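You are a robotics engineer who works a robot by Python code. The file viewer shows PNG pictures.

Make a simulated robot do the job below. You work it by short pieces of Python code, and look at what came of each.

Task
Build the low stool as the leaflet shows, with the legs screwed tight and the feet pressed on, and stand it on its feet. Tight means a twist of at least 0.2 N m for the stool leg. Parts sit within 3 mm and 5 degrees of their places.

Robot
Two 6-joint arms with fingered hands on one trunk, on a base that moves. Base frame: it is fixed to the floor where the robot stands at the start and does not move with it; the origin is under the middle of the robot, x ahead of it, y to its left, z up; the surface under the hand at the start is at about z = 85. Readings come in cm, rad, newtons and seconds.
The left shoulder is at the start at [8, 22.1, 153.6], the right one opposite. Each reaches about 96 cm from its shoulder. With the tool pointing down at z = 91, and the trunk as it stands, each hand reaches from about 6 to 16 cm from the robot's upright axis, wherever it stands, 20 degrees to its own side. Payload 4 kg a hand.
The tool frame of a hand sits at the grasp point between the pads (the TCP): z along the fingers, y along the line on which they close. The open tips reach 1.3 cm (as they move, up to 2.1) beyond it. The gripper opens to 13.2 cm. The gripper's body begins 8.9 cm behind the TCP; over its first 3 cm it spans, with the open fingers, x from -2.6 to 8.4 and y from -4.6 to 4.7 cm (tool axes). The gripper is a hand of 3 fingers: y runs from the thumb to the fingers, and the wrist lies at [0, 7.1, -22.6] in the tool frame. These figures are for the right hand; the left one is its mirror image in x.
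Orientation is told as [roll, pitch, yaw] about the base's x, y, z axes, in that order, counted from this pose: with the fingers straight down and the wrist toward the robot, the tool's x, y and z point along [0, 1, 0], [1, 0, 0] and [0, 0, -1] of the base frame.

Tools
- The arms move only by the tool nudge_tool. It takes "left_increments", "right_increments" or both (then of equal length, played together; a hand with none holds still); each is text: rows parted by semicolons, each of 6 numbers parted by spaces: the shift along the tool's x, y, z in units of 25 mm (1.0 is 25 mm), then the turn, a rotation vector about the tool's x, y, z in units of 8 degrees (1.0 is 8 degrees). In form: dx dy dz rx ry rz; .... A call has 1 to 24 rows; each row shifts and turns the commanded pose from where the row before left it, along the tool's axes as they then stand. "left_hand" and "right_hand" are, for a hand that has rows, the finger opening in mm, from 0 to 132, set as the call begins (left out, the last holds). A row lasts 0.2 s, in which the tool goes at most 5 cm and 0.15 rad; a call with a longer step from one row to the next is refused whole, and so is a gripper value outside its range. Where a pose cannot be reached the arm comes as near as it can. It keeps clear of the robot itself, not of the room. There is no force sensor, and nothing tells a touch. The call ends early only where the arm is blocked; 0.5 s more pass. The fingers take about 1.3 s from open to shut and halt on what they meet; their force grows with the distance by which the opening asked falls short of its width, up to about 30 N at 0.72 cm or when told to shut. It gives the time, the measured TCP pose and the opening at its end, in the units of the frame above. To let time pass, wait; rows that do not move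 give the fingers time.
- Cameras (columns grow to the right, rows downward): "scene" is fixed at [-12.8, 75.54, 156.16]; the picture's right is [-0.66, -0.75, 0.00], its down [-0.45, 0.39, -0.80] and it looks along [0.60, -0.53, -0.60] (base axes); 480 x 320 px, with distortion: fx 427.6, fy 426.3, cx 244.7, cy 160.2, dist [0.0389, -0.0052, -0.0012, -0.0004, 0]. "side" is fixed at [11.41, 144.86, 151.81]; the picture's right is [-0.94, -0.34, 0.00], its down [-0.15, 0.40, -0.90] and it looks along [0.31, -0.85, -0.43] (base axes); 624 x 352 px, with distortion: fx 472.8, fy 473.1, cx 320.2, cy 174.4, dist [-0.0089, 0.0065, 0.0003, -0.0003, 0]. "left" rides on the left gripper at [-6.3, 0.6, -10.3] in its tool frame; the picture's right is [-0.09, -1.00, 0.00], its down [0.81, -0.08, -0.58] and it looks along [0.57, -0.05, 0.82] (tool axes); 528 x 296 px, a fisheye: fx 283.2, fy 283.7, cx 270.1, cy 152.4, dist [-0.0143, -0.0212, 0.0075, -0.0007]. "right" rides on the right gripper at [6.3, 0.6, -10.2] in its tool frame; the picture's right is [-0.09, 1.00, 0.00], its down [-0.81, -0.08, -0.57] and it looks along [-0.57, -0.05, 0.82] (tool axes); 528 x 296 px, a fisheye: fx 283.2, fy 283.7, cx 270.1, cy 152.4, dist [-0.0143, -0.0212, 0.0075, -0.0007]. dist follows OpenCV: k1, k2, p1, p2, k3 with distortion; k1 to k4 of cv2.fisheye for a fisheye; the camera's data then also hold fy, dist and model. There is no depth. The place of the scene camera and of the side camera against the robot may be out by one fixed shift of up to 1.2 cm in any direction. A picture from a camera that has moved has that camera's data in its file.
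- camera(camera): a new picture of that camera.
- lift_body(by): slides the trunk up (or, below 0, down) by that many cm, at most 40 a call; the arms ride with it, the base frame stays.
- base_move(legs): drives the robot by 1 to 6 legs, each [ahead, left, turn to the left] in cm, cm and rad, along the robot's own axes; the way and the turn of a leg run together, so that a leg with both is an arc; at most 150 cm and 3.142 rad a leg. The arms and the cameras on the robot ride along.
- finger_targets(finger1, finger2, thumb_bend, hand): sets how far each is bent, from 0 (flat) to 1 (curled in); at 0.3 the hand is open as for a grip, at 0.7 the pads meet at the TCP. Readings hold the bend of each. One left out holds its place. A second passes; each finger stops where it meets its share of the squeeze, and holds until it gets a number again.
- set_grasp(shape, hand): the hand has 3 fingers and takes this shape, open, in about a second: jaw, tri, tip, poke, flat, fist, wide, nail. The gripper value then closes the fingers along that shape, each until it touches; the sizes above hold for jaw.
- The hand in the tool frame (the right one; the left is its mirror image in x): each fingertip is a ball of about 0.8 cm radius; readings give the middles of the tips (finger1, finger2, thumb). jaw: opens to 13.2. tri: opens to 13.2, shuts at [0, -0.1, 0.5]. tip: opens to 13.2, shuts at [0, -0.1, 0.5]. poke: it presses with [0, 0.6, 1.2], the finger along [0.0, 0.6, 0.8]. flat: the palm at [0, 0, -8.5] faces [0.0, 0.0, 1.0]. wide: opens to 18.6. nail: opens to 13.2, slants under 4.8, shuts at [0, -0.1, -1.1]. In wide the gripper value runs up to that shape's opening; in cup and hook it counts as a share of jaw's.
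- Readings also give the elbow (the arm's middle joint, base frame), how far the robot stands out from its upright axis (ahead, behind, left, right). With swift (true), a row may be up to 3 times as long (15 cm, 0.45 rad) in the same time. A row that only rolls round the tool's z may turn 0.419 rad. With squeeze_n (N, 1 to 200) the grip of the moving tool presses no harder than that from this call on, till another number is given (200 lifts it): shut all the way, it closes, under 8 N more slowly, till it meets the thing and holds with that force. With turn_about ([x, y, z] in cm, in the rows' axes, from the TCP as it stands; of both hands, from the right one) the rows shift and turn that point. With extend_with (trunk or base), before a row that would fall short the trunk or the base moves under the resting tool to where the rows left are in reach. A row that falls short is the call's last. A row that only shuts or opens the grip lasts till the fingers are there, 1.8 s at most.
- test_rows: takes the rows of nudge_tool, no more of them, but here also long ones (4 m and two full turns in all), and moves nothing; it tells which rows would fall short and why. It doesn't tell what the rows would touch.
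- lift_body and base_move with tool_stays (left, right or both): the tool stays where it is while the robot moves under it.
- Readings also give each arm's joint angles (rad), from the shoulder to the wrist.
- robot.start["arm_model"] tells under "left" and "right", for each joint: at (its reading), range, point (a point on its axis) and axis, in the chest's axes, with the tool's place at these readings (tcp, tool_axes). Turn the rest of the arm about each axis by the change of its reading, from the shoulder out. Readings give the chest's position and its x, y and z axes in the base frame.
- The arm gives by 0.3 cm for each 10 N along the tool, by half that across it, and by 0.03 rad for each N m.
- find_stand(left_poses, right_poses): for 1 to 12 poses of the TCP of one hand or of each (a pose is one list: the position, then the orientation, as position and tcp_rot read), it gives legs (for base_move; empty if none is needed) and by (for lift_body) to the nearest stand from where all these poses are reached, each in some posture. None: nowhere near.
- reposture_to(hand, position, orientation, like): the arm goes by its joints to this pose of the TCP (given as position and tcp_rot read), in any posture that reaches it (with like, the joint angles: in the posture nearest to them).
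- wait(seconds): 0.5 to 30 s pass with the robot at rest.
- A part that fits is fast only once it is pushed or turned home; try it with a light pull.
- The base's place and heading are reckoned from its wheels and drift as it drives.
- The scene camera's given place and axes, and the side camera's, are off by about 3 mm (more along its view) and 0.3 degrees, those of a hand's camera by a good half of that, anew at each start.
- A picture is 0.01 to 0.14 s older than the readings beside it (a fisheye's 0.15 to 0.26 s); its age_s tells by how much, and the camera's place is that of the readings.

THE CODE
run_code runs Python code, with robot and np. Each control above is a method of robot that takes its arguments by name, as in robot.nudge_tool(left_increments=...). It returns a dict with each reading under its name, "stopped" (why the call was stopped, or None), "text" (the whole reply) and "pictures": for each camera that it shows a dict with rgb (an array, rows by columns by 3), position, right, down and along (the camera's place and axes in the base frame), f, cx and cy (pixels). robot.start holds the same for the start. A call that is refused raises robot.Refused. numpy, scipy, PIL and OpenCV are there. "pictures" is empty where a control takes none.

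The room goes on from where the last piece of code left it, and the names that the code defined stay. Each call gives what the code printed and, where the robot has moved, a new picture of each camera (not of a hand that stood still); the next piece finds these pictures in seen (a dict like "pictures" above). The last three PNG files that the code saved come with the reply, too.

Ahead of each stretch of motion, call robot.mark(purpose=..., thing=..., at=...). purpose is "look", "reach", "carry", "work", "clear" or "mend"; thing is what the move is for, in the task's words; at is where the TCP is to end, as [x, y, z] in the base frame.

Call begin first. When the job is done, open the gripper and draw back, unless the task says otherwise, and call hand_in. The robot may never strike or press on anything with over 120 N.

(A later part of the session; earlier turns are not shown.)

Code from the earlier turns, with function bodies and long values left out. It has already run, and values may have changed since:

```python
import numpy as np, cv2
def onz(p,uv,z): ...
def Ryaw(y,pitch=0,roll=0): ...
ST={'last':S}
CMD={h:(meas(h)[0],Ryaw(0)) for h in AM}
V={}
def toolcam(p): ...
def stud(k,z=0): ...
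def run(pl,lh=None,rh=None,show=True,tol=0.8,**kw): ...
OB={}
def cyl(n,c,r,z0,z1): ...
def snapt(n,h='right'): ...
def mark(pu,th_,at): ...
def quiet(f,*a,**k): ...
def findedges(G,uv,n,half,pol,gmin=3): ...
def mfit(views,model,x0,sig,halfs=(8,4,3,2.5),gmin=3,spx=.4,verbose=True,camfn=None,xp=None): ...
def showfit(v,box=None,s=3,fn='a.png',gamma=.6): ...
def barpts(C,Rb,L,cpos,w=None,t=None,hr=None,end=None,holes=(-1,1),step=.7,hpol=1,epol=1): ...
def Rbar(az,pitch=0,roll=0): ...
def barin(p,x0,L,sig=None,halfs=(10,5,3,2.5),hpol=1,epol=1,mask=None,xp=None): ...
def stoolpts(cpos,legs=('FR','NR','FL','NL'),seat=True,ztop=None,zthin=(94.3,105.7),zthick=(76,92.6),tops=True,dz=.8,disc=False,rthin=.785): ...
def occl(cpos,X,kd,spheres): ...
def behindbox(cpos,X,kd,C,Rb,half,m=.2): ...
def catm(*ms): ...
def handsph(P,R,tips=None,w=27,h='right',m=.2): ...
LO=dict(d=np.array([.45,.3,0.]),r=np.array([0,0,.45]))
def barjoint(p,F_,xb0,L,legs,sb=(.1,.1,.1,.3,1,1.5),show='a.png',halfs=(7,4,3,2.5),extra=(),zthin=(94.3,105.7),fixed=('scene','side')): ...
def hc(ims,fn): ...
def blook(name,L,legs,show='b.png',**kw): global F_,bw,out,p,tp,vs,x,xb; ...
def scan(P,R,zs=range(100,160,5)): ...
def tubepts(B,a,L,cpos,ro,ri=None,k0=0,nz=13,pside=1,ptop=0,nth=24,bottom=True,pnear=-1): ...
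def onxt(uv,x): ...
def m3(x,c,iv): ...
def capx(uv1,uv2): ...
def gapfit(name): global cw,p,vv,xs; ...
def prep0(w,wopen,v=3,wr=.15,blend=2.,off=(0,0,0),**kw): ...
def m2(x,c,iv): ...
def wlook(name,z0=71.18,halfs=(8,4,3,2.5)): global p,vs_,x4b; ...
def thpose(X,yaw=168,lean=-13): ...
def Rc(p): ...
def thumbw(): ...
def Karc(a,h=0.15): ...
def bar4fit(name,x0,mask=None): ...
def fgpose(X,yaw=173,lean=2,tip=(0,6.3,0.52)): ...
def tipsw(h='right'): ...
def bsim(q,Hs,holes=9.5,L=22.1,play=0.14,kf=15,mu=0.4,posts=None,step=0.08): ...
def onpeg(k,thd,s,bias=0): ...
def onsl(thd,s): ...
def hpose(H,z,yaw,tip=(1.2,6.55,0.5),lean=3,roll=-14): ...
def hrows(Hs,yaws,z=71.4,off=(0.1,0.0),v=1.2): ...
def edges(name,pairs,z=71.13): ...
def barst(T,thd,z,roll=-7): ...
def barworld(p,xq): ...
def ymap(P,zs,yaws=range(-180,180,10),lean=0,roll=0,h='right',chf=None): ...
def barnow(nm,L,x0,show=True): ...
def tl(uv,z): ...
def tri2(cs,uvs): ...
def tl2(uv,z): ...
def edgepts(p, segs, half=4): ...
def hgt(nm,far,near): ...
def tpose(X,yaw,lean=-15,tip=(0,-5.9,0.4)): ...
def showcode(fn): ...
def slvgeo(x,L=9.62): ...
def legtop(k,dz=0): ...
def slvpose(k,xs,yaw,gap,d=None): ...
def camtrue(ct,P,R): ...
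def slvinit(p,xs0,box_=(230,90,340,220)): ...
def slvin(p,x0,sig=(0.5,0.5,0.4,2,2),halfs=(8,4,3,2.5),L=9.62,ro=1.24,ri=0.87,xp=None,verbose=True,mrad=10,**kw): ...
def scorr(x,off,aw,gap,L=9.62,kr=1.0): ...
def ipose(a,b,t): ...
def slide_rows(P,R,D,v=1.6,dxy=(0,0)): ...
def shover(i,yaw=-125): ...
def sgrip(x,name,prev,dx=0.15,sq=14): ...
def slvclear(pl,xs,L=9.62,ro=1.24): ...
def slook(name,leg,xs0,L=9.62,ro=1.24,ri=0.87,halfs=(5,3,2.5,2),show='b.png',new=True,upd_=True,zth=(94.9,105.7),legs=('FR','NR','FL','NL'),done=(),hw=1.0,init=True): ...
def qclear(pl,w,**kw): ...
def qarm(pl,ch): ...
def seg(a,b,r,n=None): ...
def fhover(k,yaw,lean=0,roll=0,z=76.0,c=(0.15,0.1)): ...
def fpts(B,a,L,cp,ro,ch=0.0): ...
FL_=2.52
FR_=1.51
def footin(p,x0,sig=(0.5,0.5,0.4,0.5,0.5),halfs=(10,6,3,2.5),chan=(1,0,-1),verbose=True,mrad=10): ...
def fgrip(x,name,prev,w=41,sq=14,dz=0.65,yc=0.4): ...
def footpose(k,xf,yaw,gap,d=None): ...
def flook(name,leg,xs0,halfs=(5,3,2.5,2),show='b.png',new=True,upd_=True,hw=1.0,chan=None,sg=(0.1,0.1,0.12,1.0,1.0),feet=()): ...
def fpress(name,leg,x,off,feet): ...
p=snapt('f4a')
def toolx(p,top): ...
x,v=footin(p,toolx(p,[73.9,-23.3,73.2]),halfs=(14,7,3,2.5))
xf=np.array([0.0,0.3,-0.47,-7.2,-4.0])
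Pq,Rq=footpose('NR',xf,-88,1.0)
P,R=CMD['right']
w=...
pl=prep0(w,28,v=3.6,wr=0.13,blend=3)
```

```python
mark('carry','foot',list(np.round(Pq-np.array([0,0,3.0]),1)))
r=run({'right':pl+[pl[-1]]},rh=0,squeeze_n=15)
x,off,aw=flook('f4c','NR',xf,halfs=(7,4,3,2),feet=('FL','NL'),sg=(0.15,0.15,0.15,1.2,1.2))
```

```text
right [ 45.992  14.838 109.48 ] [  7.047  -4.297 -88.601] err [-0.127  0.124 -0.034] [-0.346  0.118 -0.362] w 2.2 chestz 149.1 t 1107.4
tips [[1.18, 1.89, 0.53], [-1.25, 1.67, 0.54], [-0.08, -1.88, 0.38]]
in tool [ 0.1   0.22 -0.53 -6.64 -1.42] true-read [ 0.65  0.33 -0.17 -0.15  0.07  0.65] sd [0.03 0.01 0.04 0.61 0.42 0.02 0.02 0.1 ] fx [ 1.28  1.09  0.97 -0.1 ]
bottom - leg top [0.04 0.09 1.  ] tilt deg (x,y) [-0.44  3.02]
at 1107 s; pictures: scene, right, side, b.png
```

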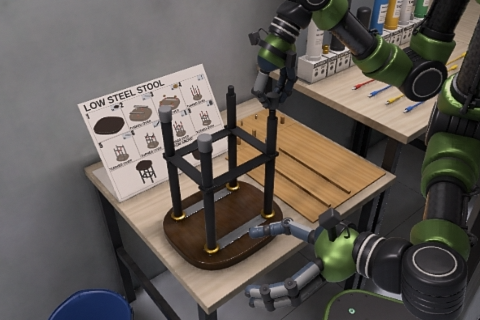

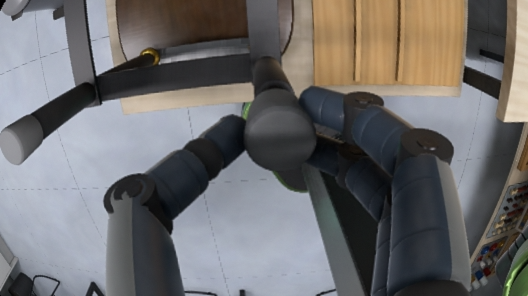

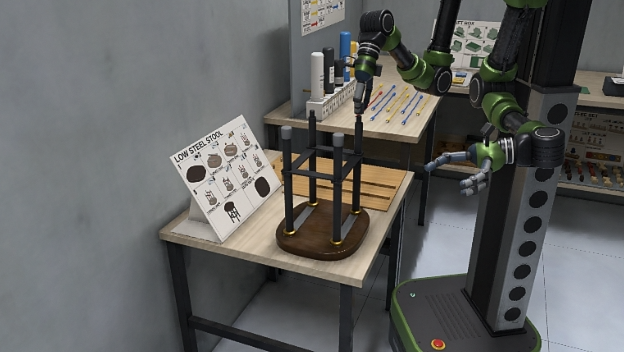

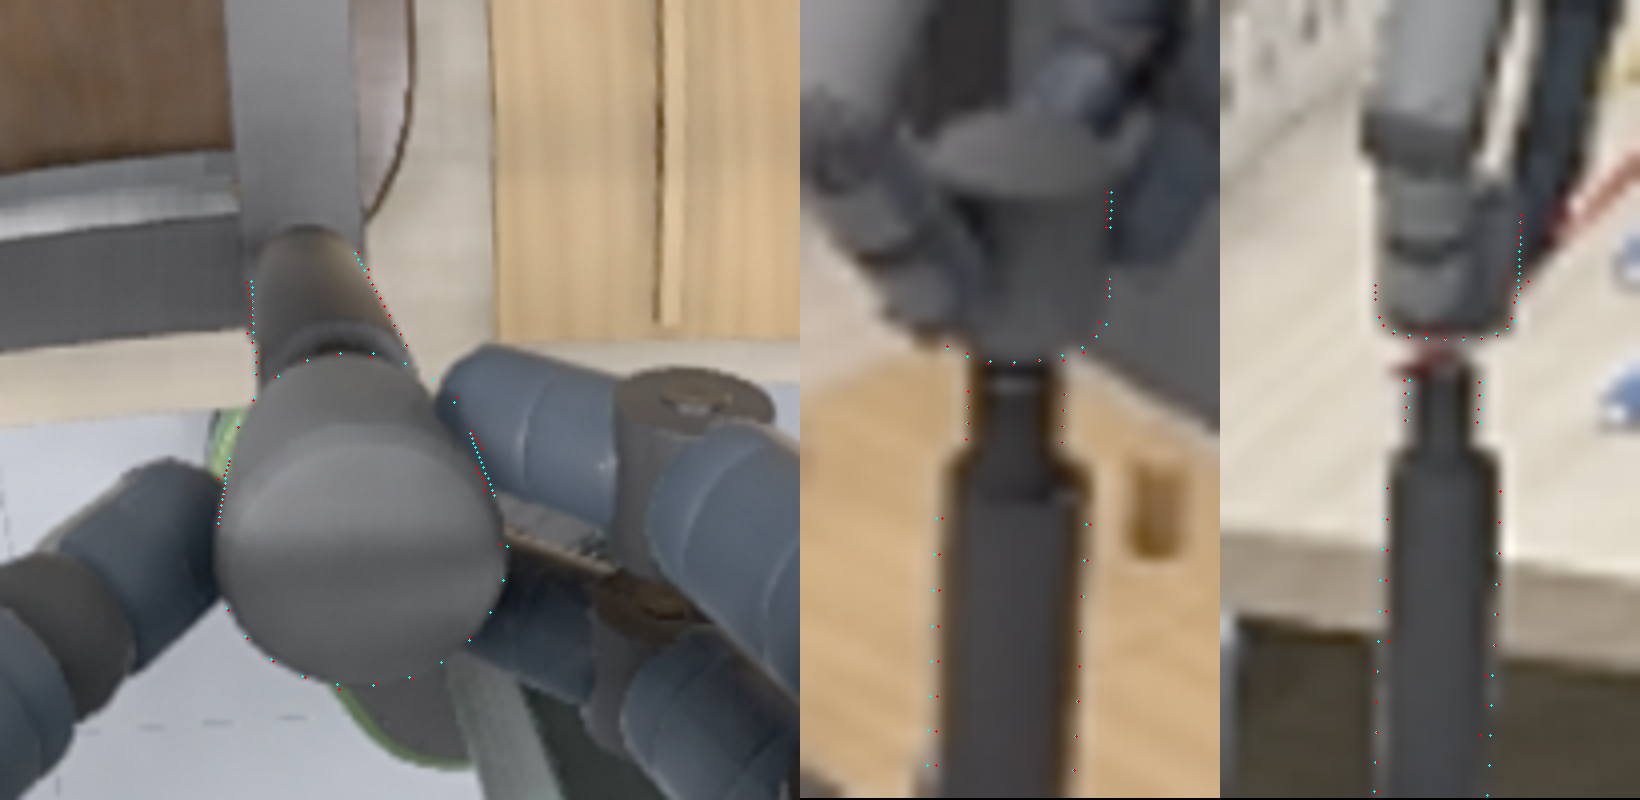

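```python
T=scorr(x,off,aw,0.3,L=FL_,kr=0.4)
P,R=CMD['right']
pl=[ipose((P,R),T,0.6)]+[(T[0]+np.array([0,0,dz]),T[1]) for dz in (0,-0.2,-0.45,-0.75,-1.1,-1.4,-1.4)]
r=run({'right':pl})
x,off,aw=flook('f4d','NR',x[:5],feet=('FL','NL','NR'),sg=(0.1,0.1,0.3,2,2))
```

```text
right [ 46.082  14.648 107.48 ] [  6.933  -3.037 -88.601] err [-0.007  0.062  0.056] [-0.298  0.093 -0.366] w 2.2 chestz 149.1 t 1109.2
tips [[1.18, 1.89, 0.53], [-1.25, 1.67, 0.54], [-0.08, -1.88, 0.38]]
in tool [ 0.17  0.2  -0.62 -6.49  0.16] true-read [ 0.51  0.28 -0.17 -0.1   0.07  0.64] sd [0.03 0.01 0.03 0.7  0.46 0.03 0.02 0.1 ] fx [1.3  0.88 1.12 0.02]
bottom - leg top [ 0.04 -0.16 -0.91] tilt deg (x,y) [-0.49  3.28]
at 1109 s; pictures: scene, right, side, b.png
```

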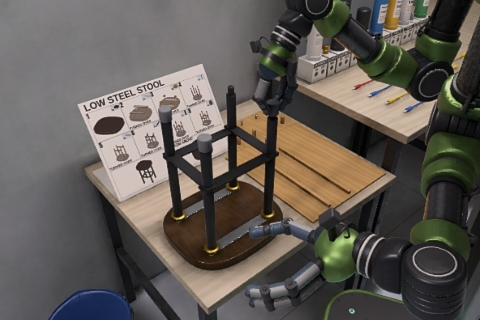

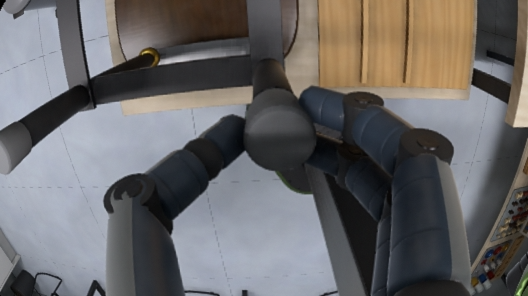

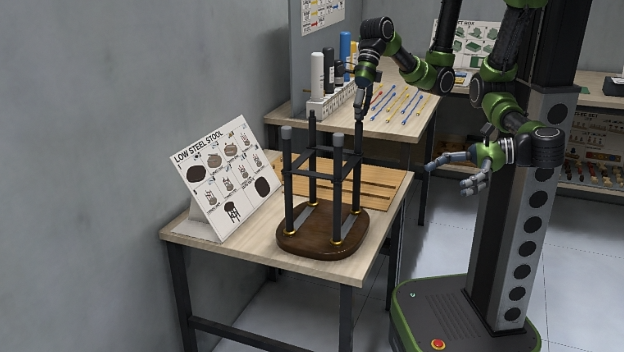

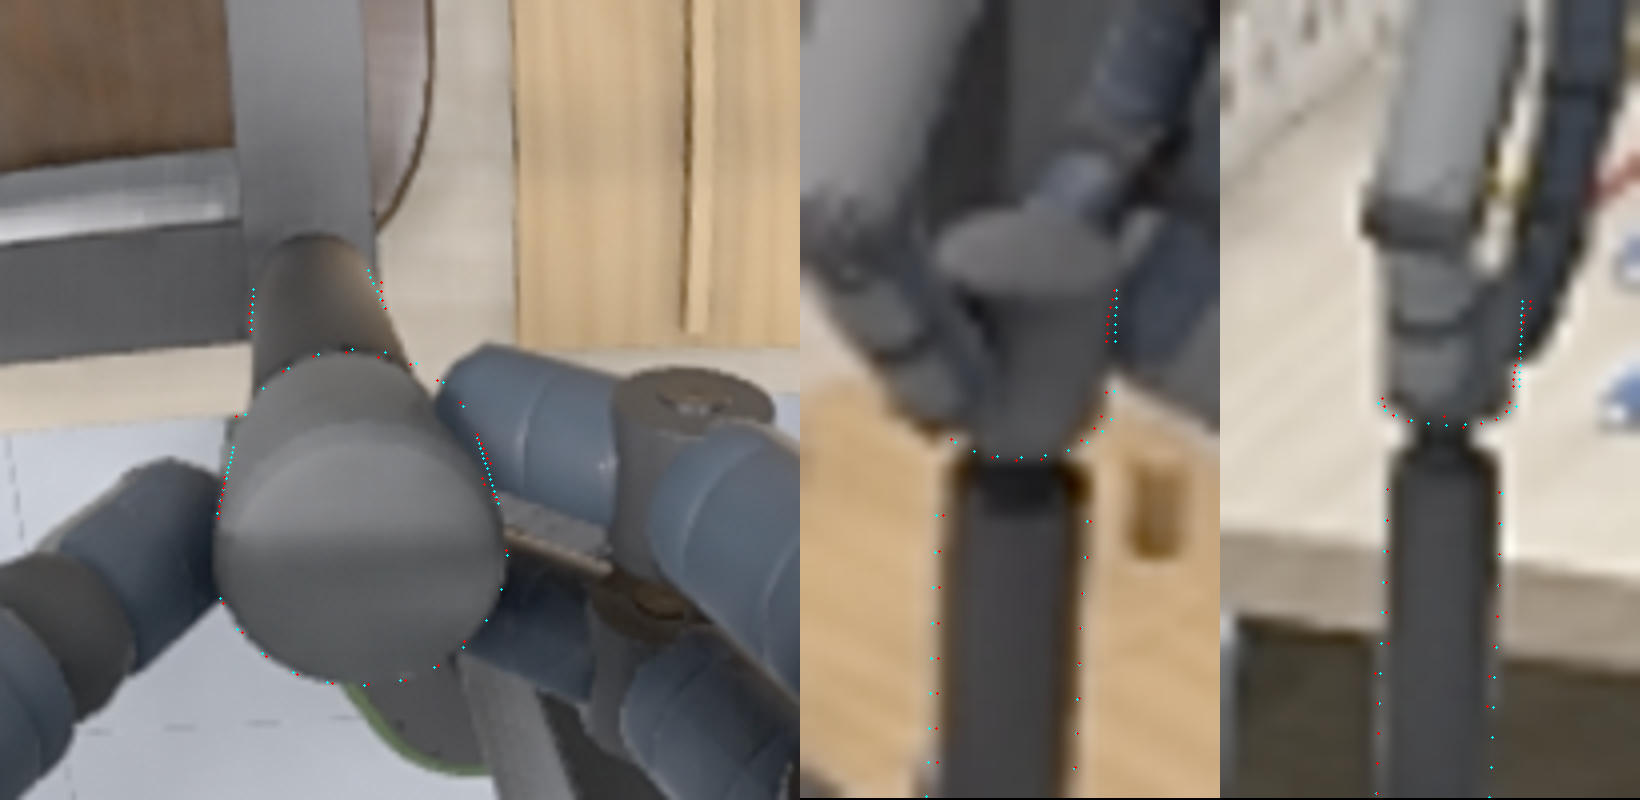

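```python
x,o1,o2=fpress('f4','NR',x,off,('FL','NL','NR'))
```

```text
right [ 45.972  14.738 106.04 ] [  7.277  -2.578 -88.487] err [-0.117  0.152  1.109] [ 0.17  -0.237 -0.235] w 2.33 chestz 149.18 t 1110.8
tips [[1.2, 1.81, 0.4], [-1.18, 1.66, 0.32], [0.01, -1.83, 0.35]]
in tool [ 0.12  0.19 -0.71 -6.53 -0.34] true-read [ 0.64  0.05  0.08 -0.    0.02  0.56] sd [0.03 0.01 0.03 0.67 0.45 0.06 0.09 0.11] fx [ 1.48  1.06  1.07 -0.5 ]
bottom - leg top [ 0.01 -0.24 -2.02] tilt deg (x,y) [-0.81  2.21]
right [ 46.002  14.768 106.44 ] [  6.761  -3.209 -88.487] err [-0.087  0.182 -0.541] [-0.475  0.26  -0.261] w 2.16 chestz 149.01 t 1112.0
tips [[1.21, 1.74, 0.5], [-1.24, 1.57, 0.42], [0.02, -1.9, 0.38]]
in tool [  0.43   0.24  -0.86 -10.37  -2.74] true-read [ 0.48  0.15 -0.48 -0.08  0.04  0.39] sd [0.02 0.01 0.04 0.59 0.6  0.02 0.02 0.1 ] fx [1.36 1.24 1.14 0.15]
bottom - leg top [-0.   -0.07 -1.98] tilt deg (x,y) [3.62 0.71]
at 1112 s; pictures: scene, right, side, a.png, b.png
```

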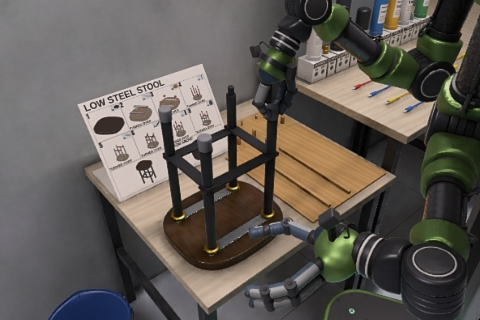

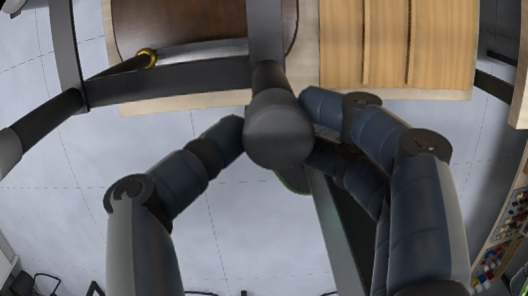

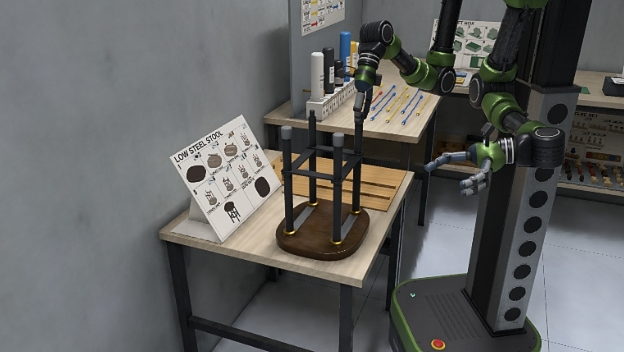

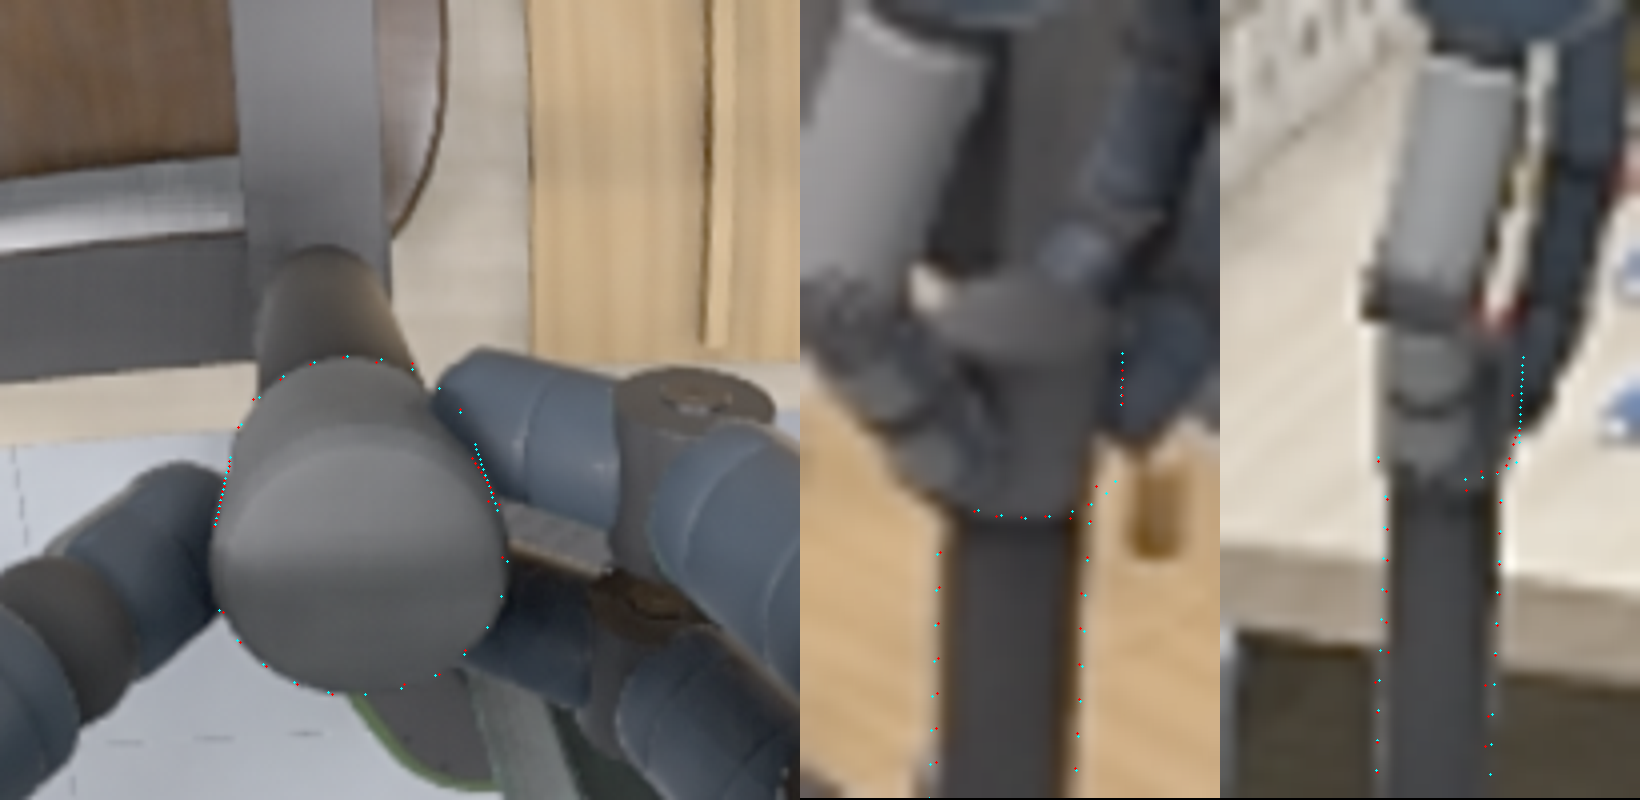

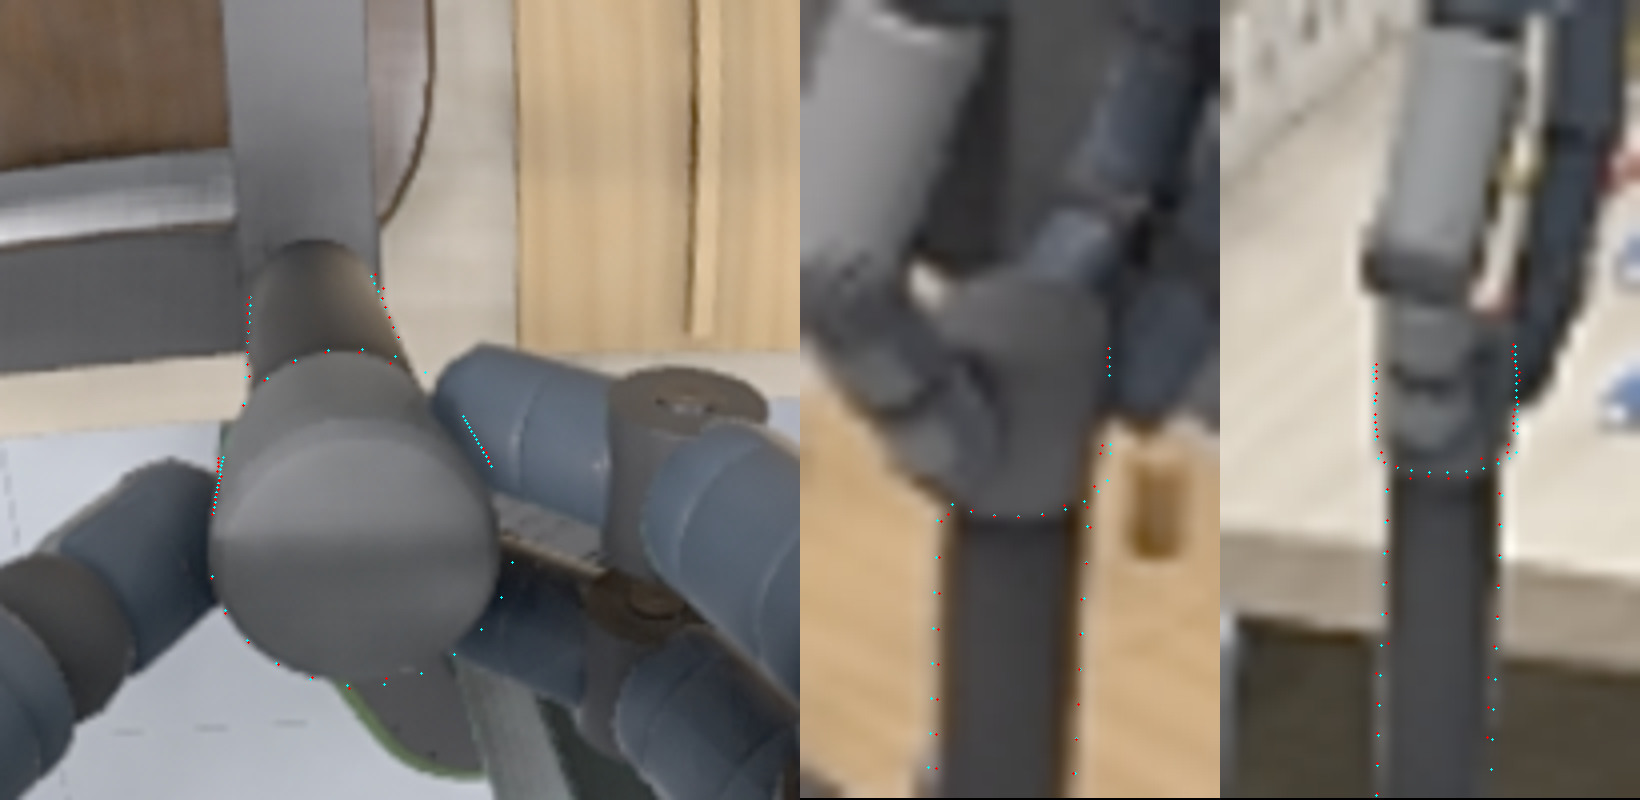

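```python
mark('clear','foot',[48,12,110.5])
P,R=CMD['right']
r=run({'right':[(P+np.array([0,0,-0.5]),R)]*3},rh=44,show=False)
cyl('FNR',stud('NR',0)[:2],1.52,104.2,107.5)
mark('reach','foot',[72.4,-11.0,72.8])
P,R=CMD['right']
H=fhover(3,-110,0,0,z=76.0,c=(0.3,0.25))
w=[(P+np.array([0.3,0,4.4]),R),(np.array([53,7,110]),Ryaw(-96,-2,5)),(np.array([67,-6,96]),Ryaw(-108)),(H[0]+np.array([0,0,6]),H[1]),H]
pl=prep0(w,44,v=4.0,wr=0.13,blend=2.5)
```

```text
rows 17
clear: [('FNR', (0.52, 2, (0.0, -3.1, 0.4))), ('TNR', (1.26, 0, (0.0, -3.1, 0.4))), ('foot3', (1.37, 50, (-1.2, 3.1, 0.5)))]
right n 17 min margin 0.26 maxstep 0.17 bad [] qend [ 0.438  0.292  0.     0.91   0.756 -1.021  1.647]
 arm: []
at 1113 s; pictures: scene, right, side
```

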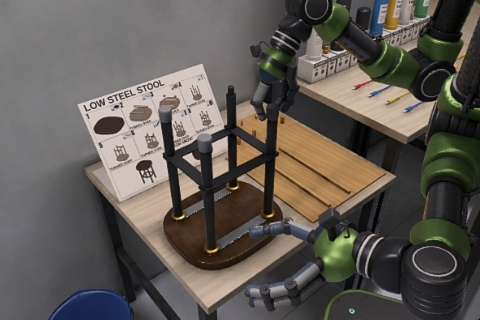

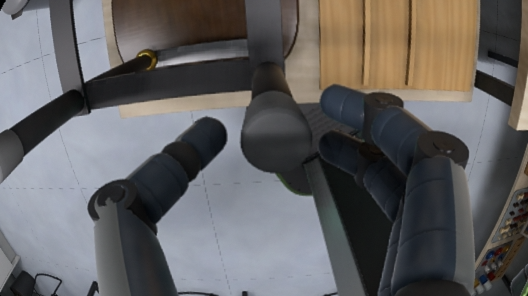

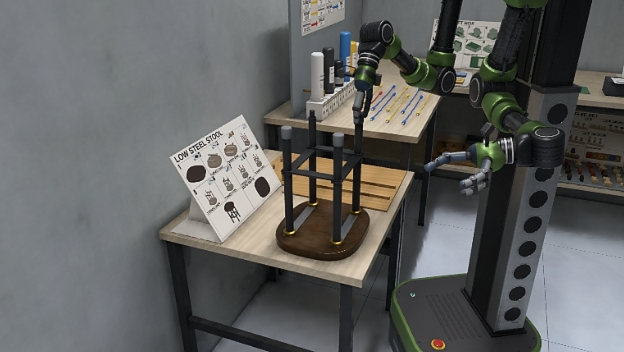

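```python
r=run({'right':pl+[pl[-1]]},rh=44)
p=snapt('f3a'); P,R=p['tcp']
x,v=footin(p,toolx(p,[72.35,-11.2,73.2]),halfs=(14,7,3,2.5))
showfit(v,(200,30,400,190),5,'a.png'); print(P+R@x[:3])
```

```text
right [ 72.7   -11.012  75.98 ] [  -0.115   -0.229 -110.431] err [-0.153 -0.294 -0.02 ] [-0.175  0.187 -0.431] w 4.36 chestz 149.02 t 1117.7
x [-0.379  0.211  2.783  0.115 -0.189] 
 sd [0.019 0.007 0.033 0.354 0.333] 
 [{0: (26, -0.11, 0.28), 1: (20, -0.0, 0.03), 3: (9, 0.02, 0.38)}]
[ 72.261 -11.086  73.199]
at 1118 s; pictures: scene, right, side, a.png
```

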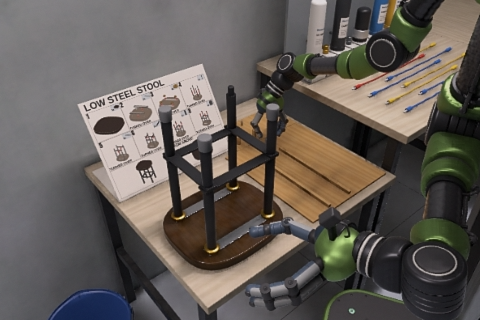

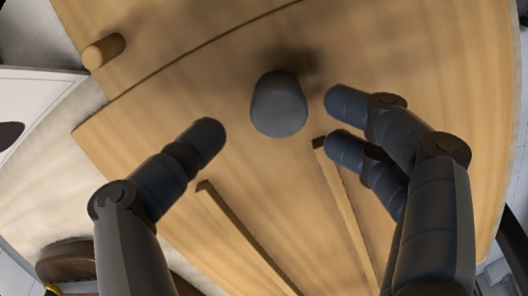

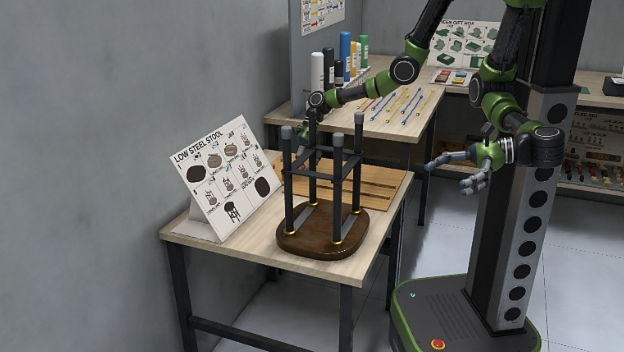

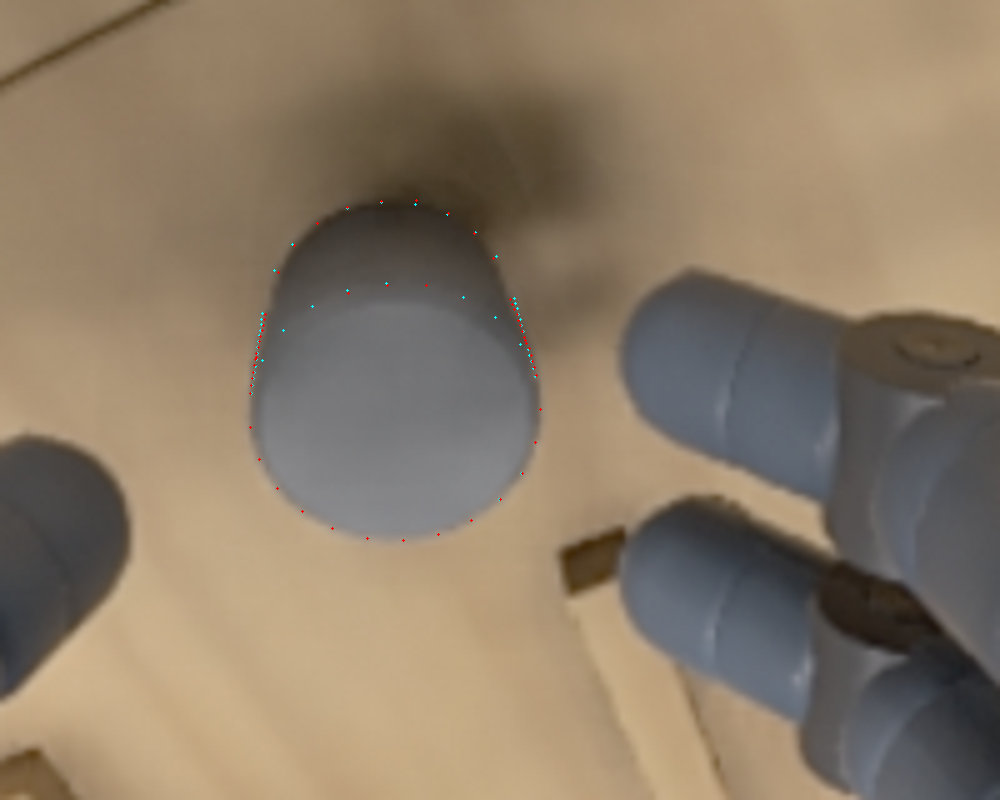

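```python
cw=camtrue(toolcam(p),P,R); print(onz(cw,(314,149),71.95),onz(cw,(325,144),71.95))
xf=fgrip(x,'f3b','f3a',w=44,dz=0.8,yc=0.3)
del OB['foot3']
ok=1.9<ST['last']['right_width']<2.7
if ok:
    xf[3:5]=0
    LO['d']=np.array([0.62,0.25,0.0])
    Pq,Rq=footpose('FR',xf,-100,1.0)
    P,R=CMD['right']
    w=[(P+np.array([0,0,6.0]),R),(np.array([69.5,-4,97]),Ryaw(-108)),(np.array([65,7,109.8]),Ryaw(-102)),(Pq+np.array([1.2,-2.4,0.8]),Rq),(Pq+np.array([0,0,0.1]),Rq)]
    pl=prep0(w,28,v=3.6,wr=0.13,blend=3); slvclear(pl,xf,FL_,FR_)
```

```text
[ 68.452 -11.784  71.95 ] [ 68.502 -12.538  71.95 ]
foot [ 72.261 -11.086  73.199]
right [ 72.339 -10.733  72.9  ] [  -0.115   -0.229 -110.431] err [-0.182 -0.224  0.032] [-0.175  0.187 -0.431] w 4.36 chestz 149.02 t 1119.0
x [ 0.062  0.443 -0.319  0.052 -0.058] 
 sd [0.016 0.005 0.021 0.28  0.238] 
 [{0: (26, -0.15, 0.27), 1: (17, 0.05, 0.05), 3: (7, 0.34, 0.48)}]
x at pads 0.062786954419913
right [ 72.319 -10.743  72.89 ] [  -0.115   -0.229 -110.431] err [-0.202 -0.234  0.022] [-0.175  0.187 -0.431] w 2.13 chestz 149.02 t 1120.6
tips [[1.1, 1.87, 0.45], [-1.2, 1.62, 0.53], [0.07, -1.86, 0.33]] bend [0.63, 0.65, 0.63]
[[1.1, 1.87, 0.45], [-1.2, 1.62, 0.53], [0.07, -1.86, 0.33]]
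x [ 0.045  0.009 -0.508  1.213  0.739] 
 sd [0.029 0.009 0.037 0.475 0.438] 
 [{0: (16, 0.01, 0.35), 1: (13, 0.04, 0.13), 3: (8, -0.0, 0.16)}]
rows 17
clear: [('tray', (1.41, 0, (-1.2, 2.2, 0.5))), ('tray1', (1.41, 0, (-1.2, 2.2, 0.5))), ('table', (1.89, 0, (-1.2, 2.2, 0.5)))]
right n 17 min margin 0.30 maxstep 0.16 bad [] qend [-0.183  0.303  0.     1.913  0.428 -1.641  2.601]
 arm: []
held part clearance 1.08 (15, 'FR', np.float64(-2.5), np.float64(1.1))
at 1121 s; pictures: scene, right, side, a.png
```

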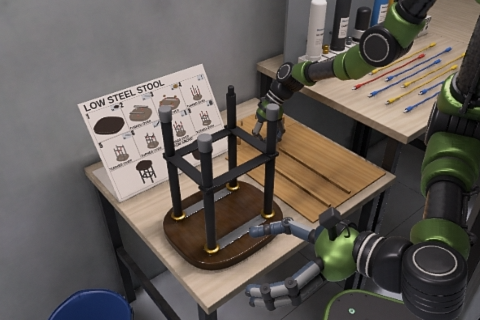

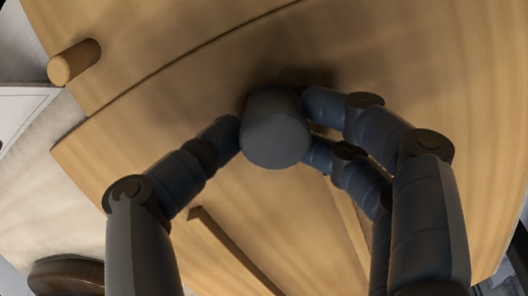

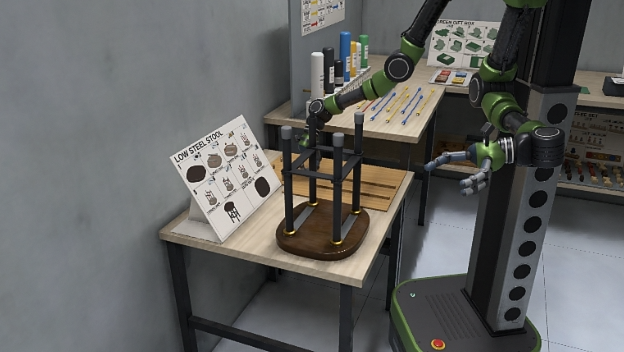

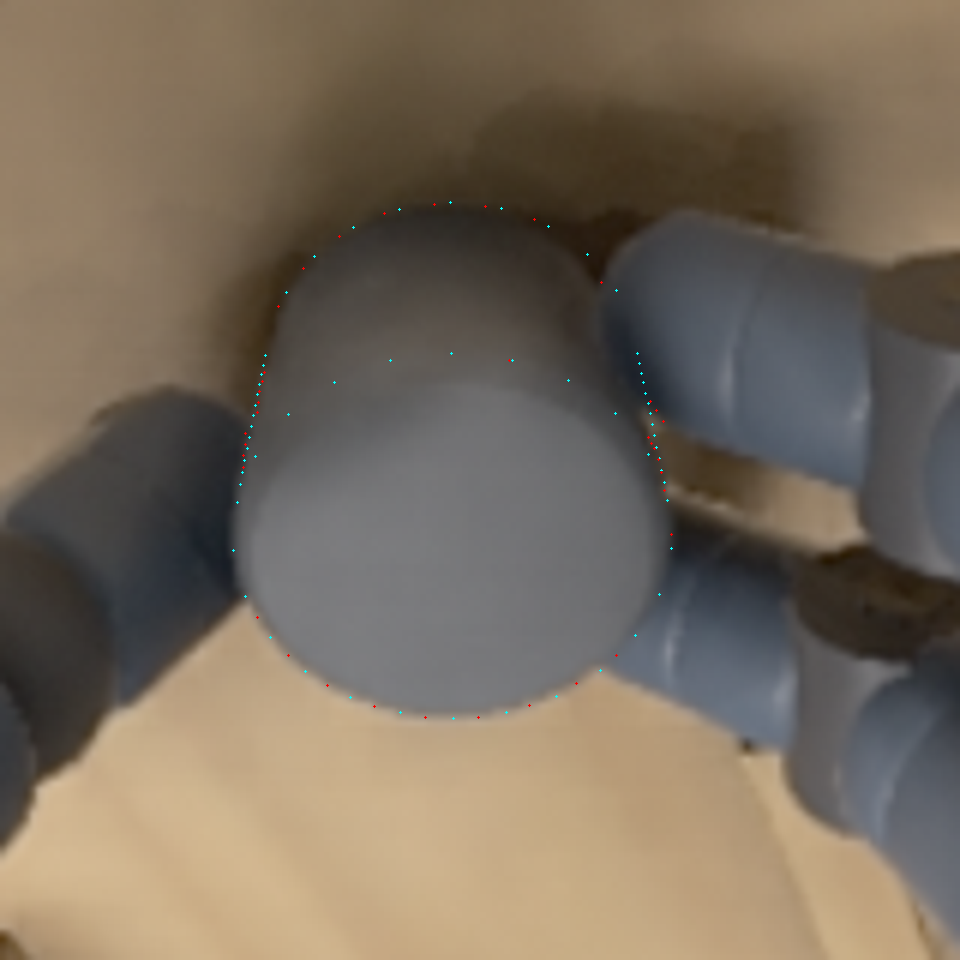

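```python
mark('carry','foot',list(np.round(Pq-np.array([0,0,3.0]),1)))
r=run({'right':pl+[pl[-1]]},rh=0,squeeze_n=15)
x,off,aw=flook('f3c','FR',xf,halfs=(7,4,3,2),feet=('FL','NL','NR'),sg=(0.15,0.15,0.15,1,1))
```

```text
right [ 61.003  14.467 109.52 ] [   0.115   -0.229 -100.29 ] err [-0.001 -0.023  0.058] [-0.246 -0.072 -0.289] w 2.05 chestz 149.04 t 1124.9
tips [[1.18, 1.86, 0.47], [-1.17, 1.5, 0.57], [0.01, -1.84, 0.27]]
in tool [ 0.04  0.15 -0.55 -0.79  0.12] true-read [0.43 0.28 0.1  0.   0.09 0.34] sd [0.02 0.01 0.02 0.62 0.42 0.04 0.03 0.1 ] fx [1.52 0.4  0.88 0.39]
bottom - leg top [-0.25 -0.14  1.29] tilt deg (x,y) [0.82 0.23]
at 1125 s; pictures: scene, right, side, b.png
```

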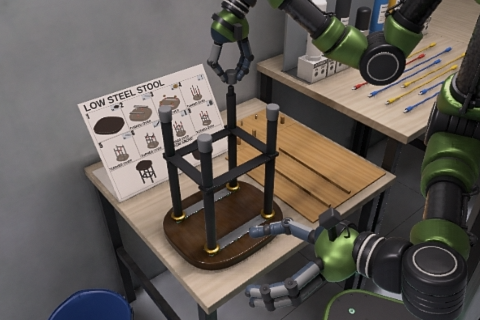

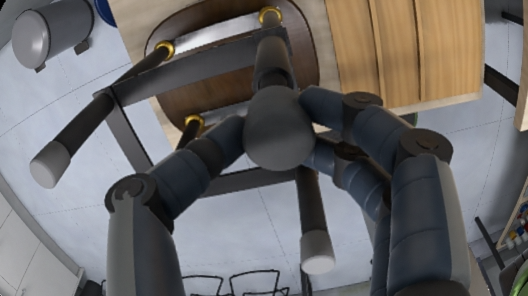

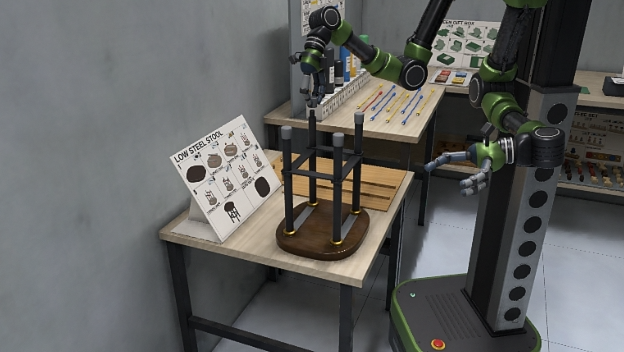

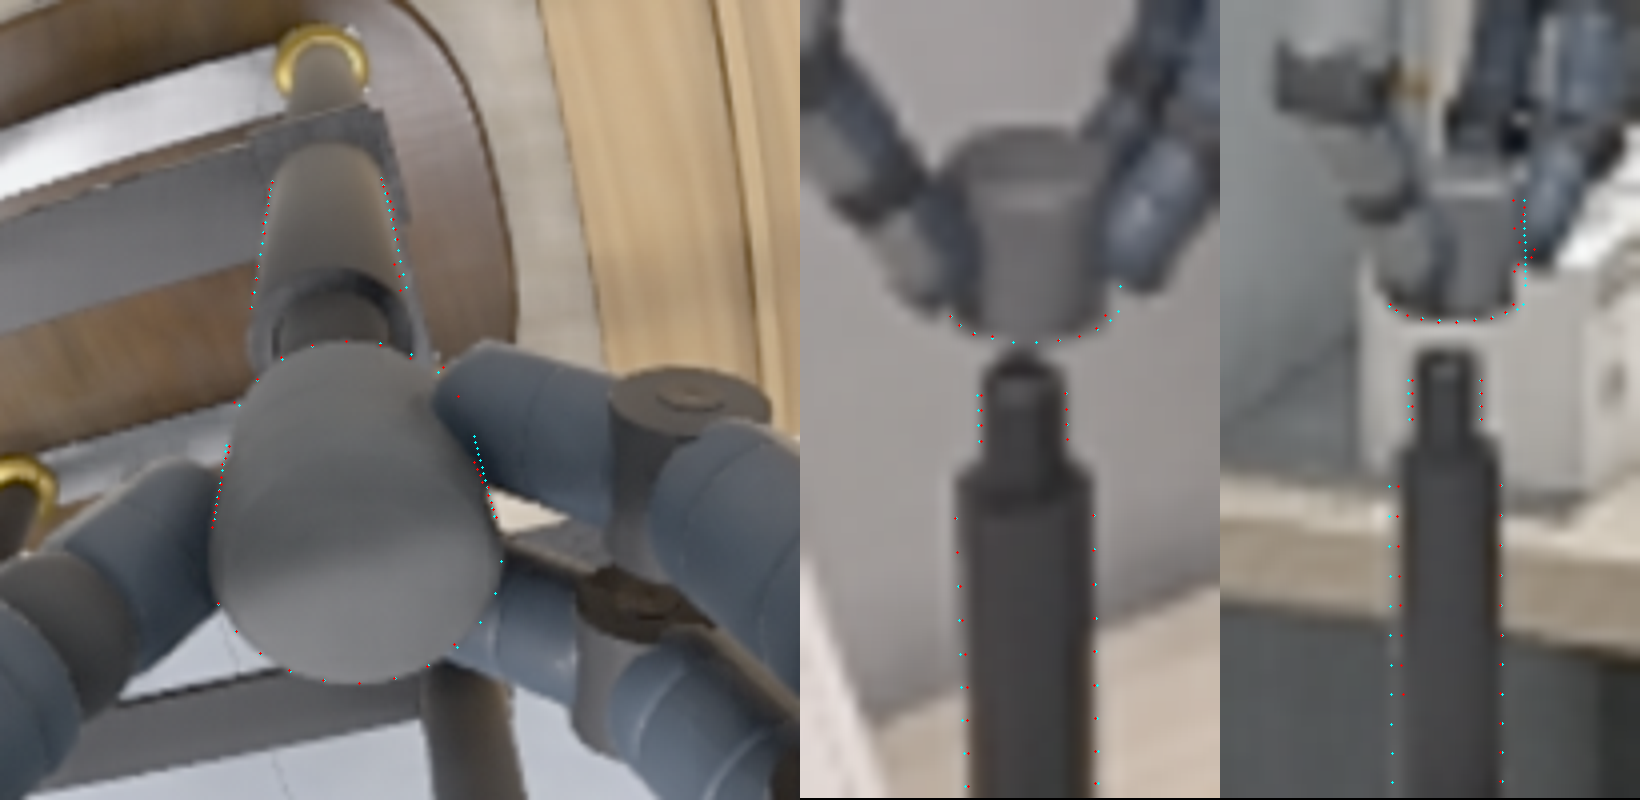

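```python
T=scorr(x,off,aw,0.35,L=FL_,kr=0)
P,R=CMD['right']
r=run({'right':[ipose((P,R),T,0.6),T,T]})
x,off,aw=flook('f3d','FR',x[:5],feet=('FL','NL','NR'))
```

```text
right [ 61.113  14.488 108.62 ] [   0.115   -0.229 -100.29 ] err [-0.143 -0.139  0.102] [-0.246 -0.072 -0.289] w 2.05 chestz 149.04 t 1125.9
tips [[1.18, 1.86, 0.47], [-1.17, 1.5, 0.57], [0.01, -1.84, 0.27]]
in tool [ 0.04  0.15 -0.54 -0.86  0.38] true-read [0.6  0.3  0.05 0.02 0.05 0.49] sd [0.02 0.01 0.03 0.61 0.4  0.03 0.02 0.1 ] fx [1.52 0.7  0.88 0.19]
bottom - leg top [ 0.02 -0.11  0.34] tilt deg (x,y) [0.89 0.46]
at 1126 s; pictures: scene, right, side, b.png
```

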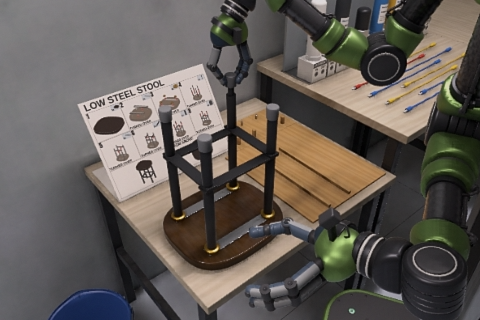

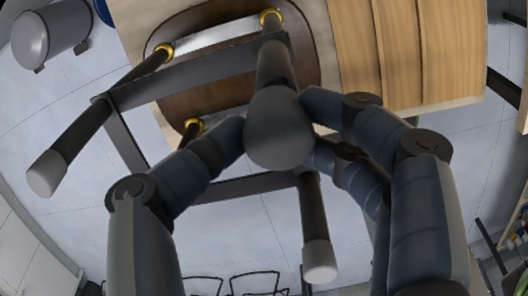

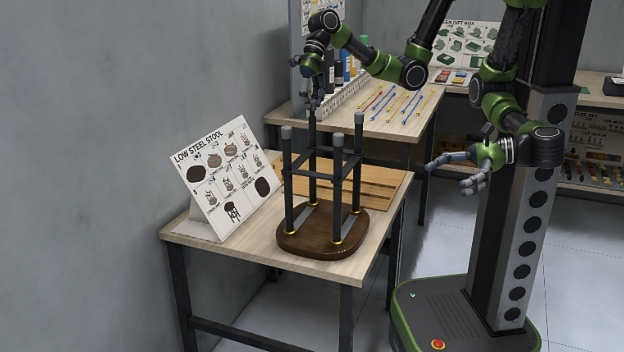

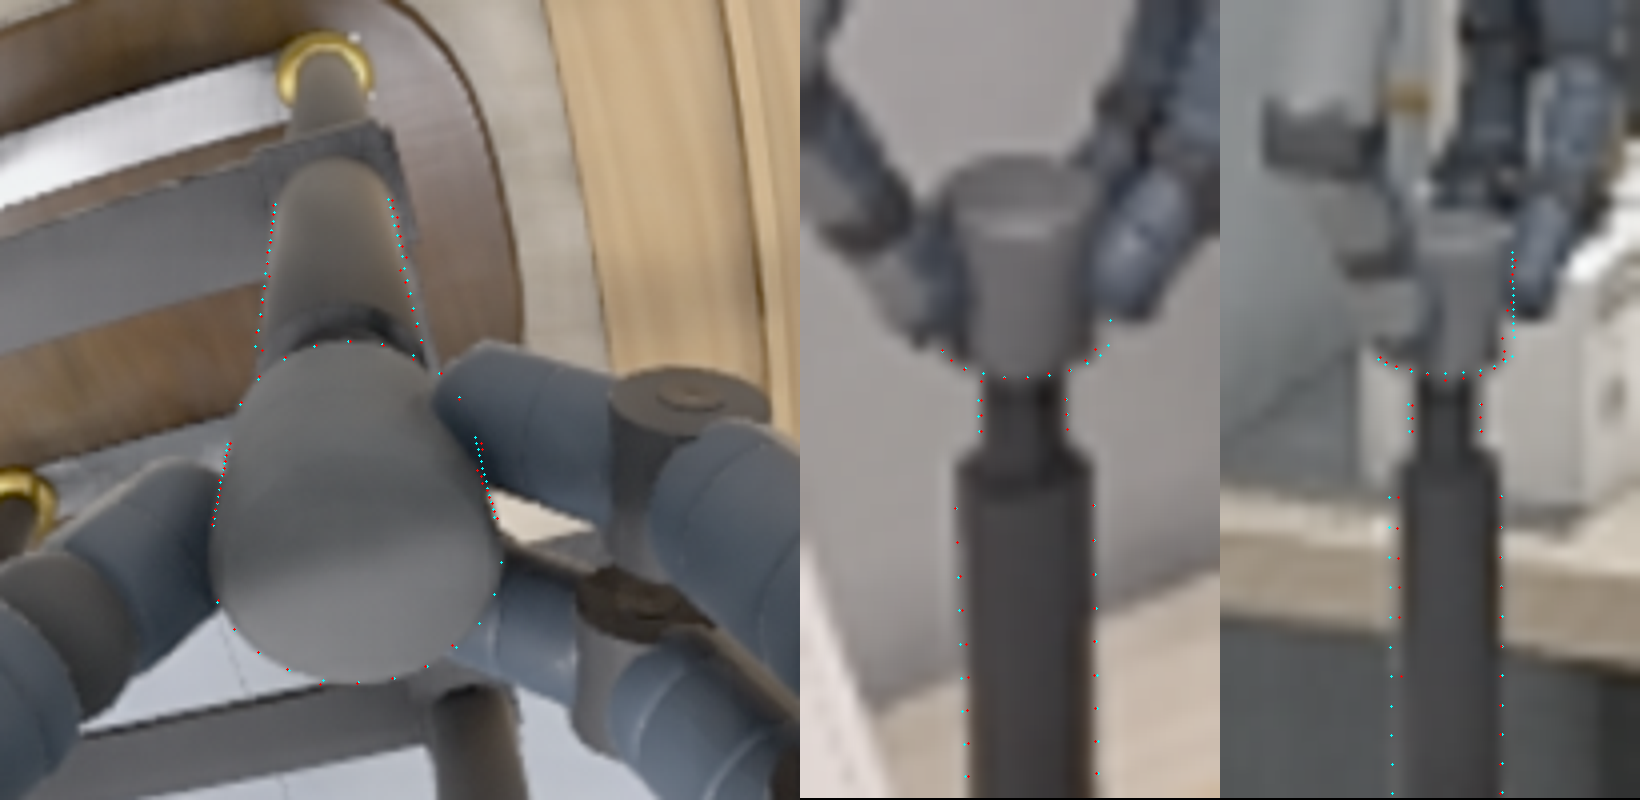

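```python
T=scorr(x,off*np.array([0.8,0.8,1]),aw,0.3,L=FL_,kr=0)
pl=[(T[0]+np.array([0,0,dz]),T[1]) for dz in (0,-0.2,-0.45,-0.75,-1.1,-1.4,-1.4)]
r=run({'right':pl})
z0=x[2]
x,off,aw=flook('f3e','FR',x[:5],feet=('FL','NL','NR','FR'),sg=(0.1,0.1,0.3,2,2),show='c.png')
ok=off[2]<-0.75 and abs(x[2]-z0)<0.25 and np.linalg.norm(off[:2])<0.35
print('on',ok)
if ok: x,o1,o2=fpress('f3','FR',x,off,('FL','NL','NR','FR'))
```

```text
right [ 61.073  14.607 107.02 ] [  -0.172   -0.401 -100.347] err [-0.17  -0.109 -0.058] [-0.364  0.24  -0.347] w 2.08 chestz 149.04 t 1127.5
tips [[1.18, 1.86, 0.47], [-1.17, 1.5, 0.57], [0.01, -1.84, 0.27]]
in tool [ 0.04  0.13 -0.57 -1.06  1.15] true-read [ 0.51  0.33  0.1  -0.03  0.02  0.3 ] sd [0.03 0.01 0.03 0.69 0.44 0.03 0.02 0.1 ] fx [1.51 0.72 0.78 0.11]
bottom - leg top [-0.14  0.02 -1.18] tilt deg (x,y) [1.51 1.35]
on True
right [ 60.983  14.547 106.03 ] [   0.286   -0.115 -100.29 ] err [-0.259 -0.169  1.167] [-0.163 -0.262 -0.289] w 2.28 chestz 149.17 t 1129.3
tips [[1.21, 1.79, 0.41], [-1.18, 1.55, 0.33], [-0.04, -1.68, 0.19]]
in tool [ 0.02  0.19 -0.83  0.17  2.39] true-read [0.62 0.4  0.07 0.   0.02 0.44] sd [0.03 0.01 0.03 0.83 0.54 0.03 0.02 0.1 ] fx [1.46 0.57 0.78 0.37]
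bottom - leg top [-0.08 -0.07 -1.94] tilt deg (x,y) [0.   2.55]
right [ 60.993  14.527 106.33 ] [  -0.115   -0.802 -100.232] err [-0.249 -0.189 -0.583] [-0.77   0.254 -0.233] w 2.12 chestz 148.96 t 1130.4
tips [[1.25, 1.79, 0.56], [-1.16, 1.61, 0.42], [0.04, -1.78, 0.34]]
in tool [-0.01  0.18 -0.59  1.73  2.1 ] true-read [ 0.53  0.44  0.06 -0.02 -0.01  0.17] sd [0.03 0.01 0.03 0.87 0.46 0.03 0.02 0.1 ] fx [1.48 0.61 0.84 0.33]
bottom - leg top [-0.13 -0.06 -1.89] tilt deg (x,y) [-1.09  3.16]
at 1130 s; pictures: scene, right, side, c.png, a.png, b.png
```

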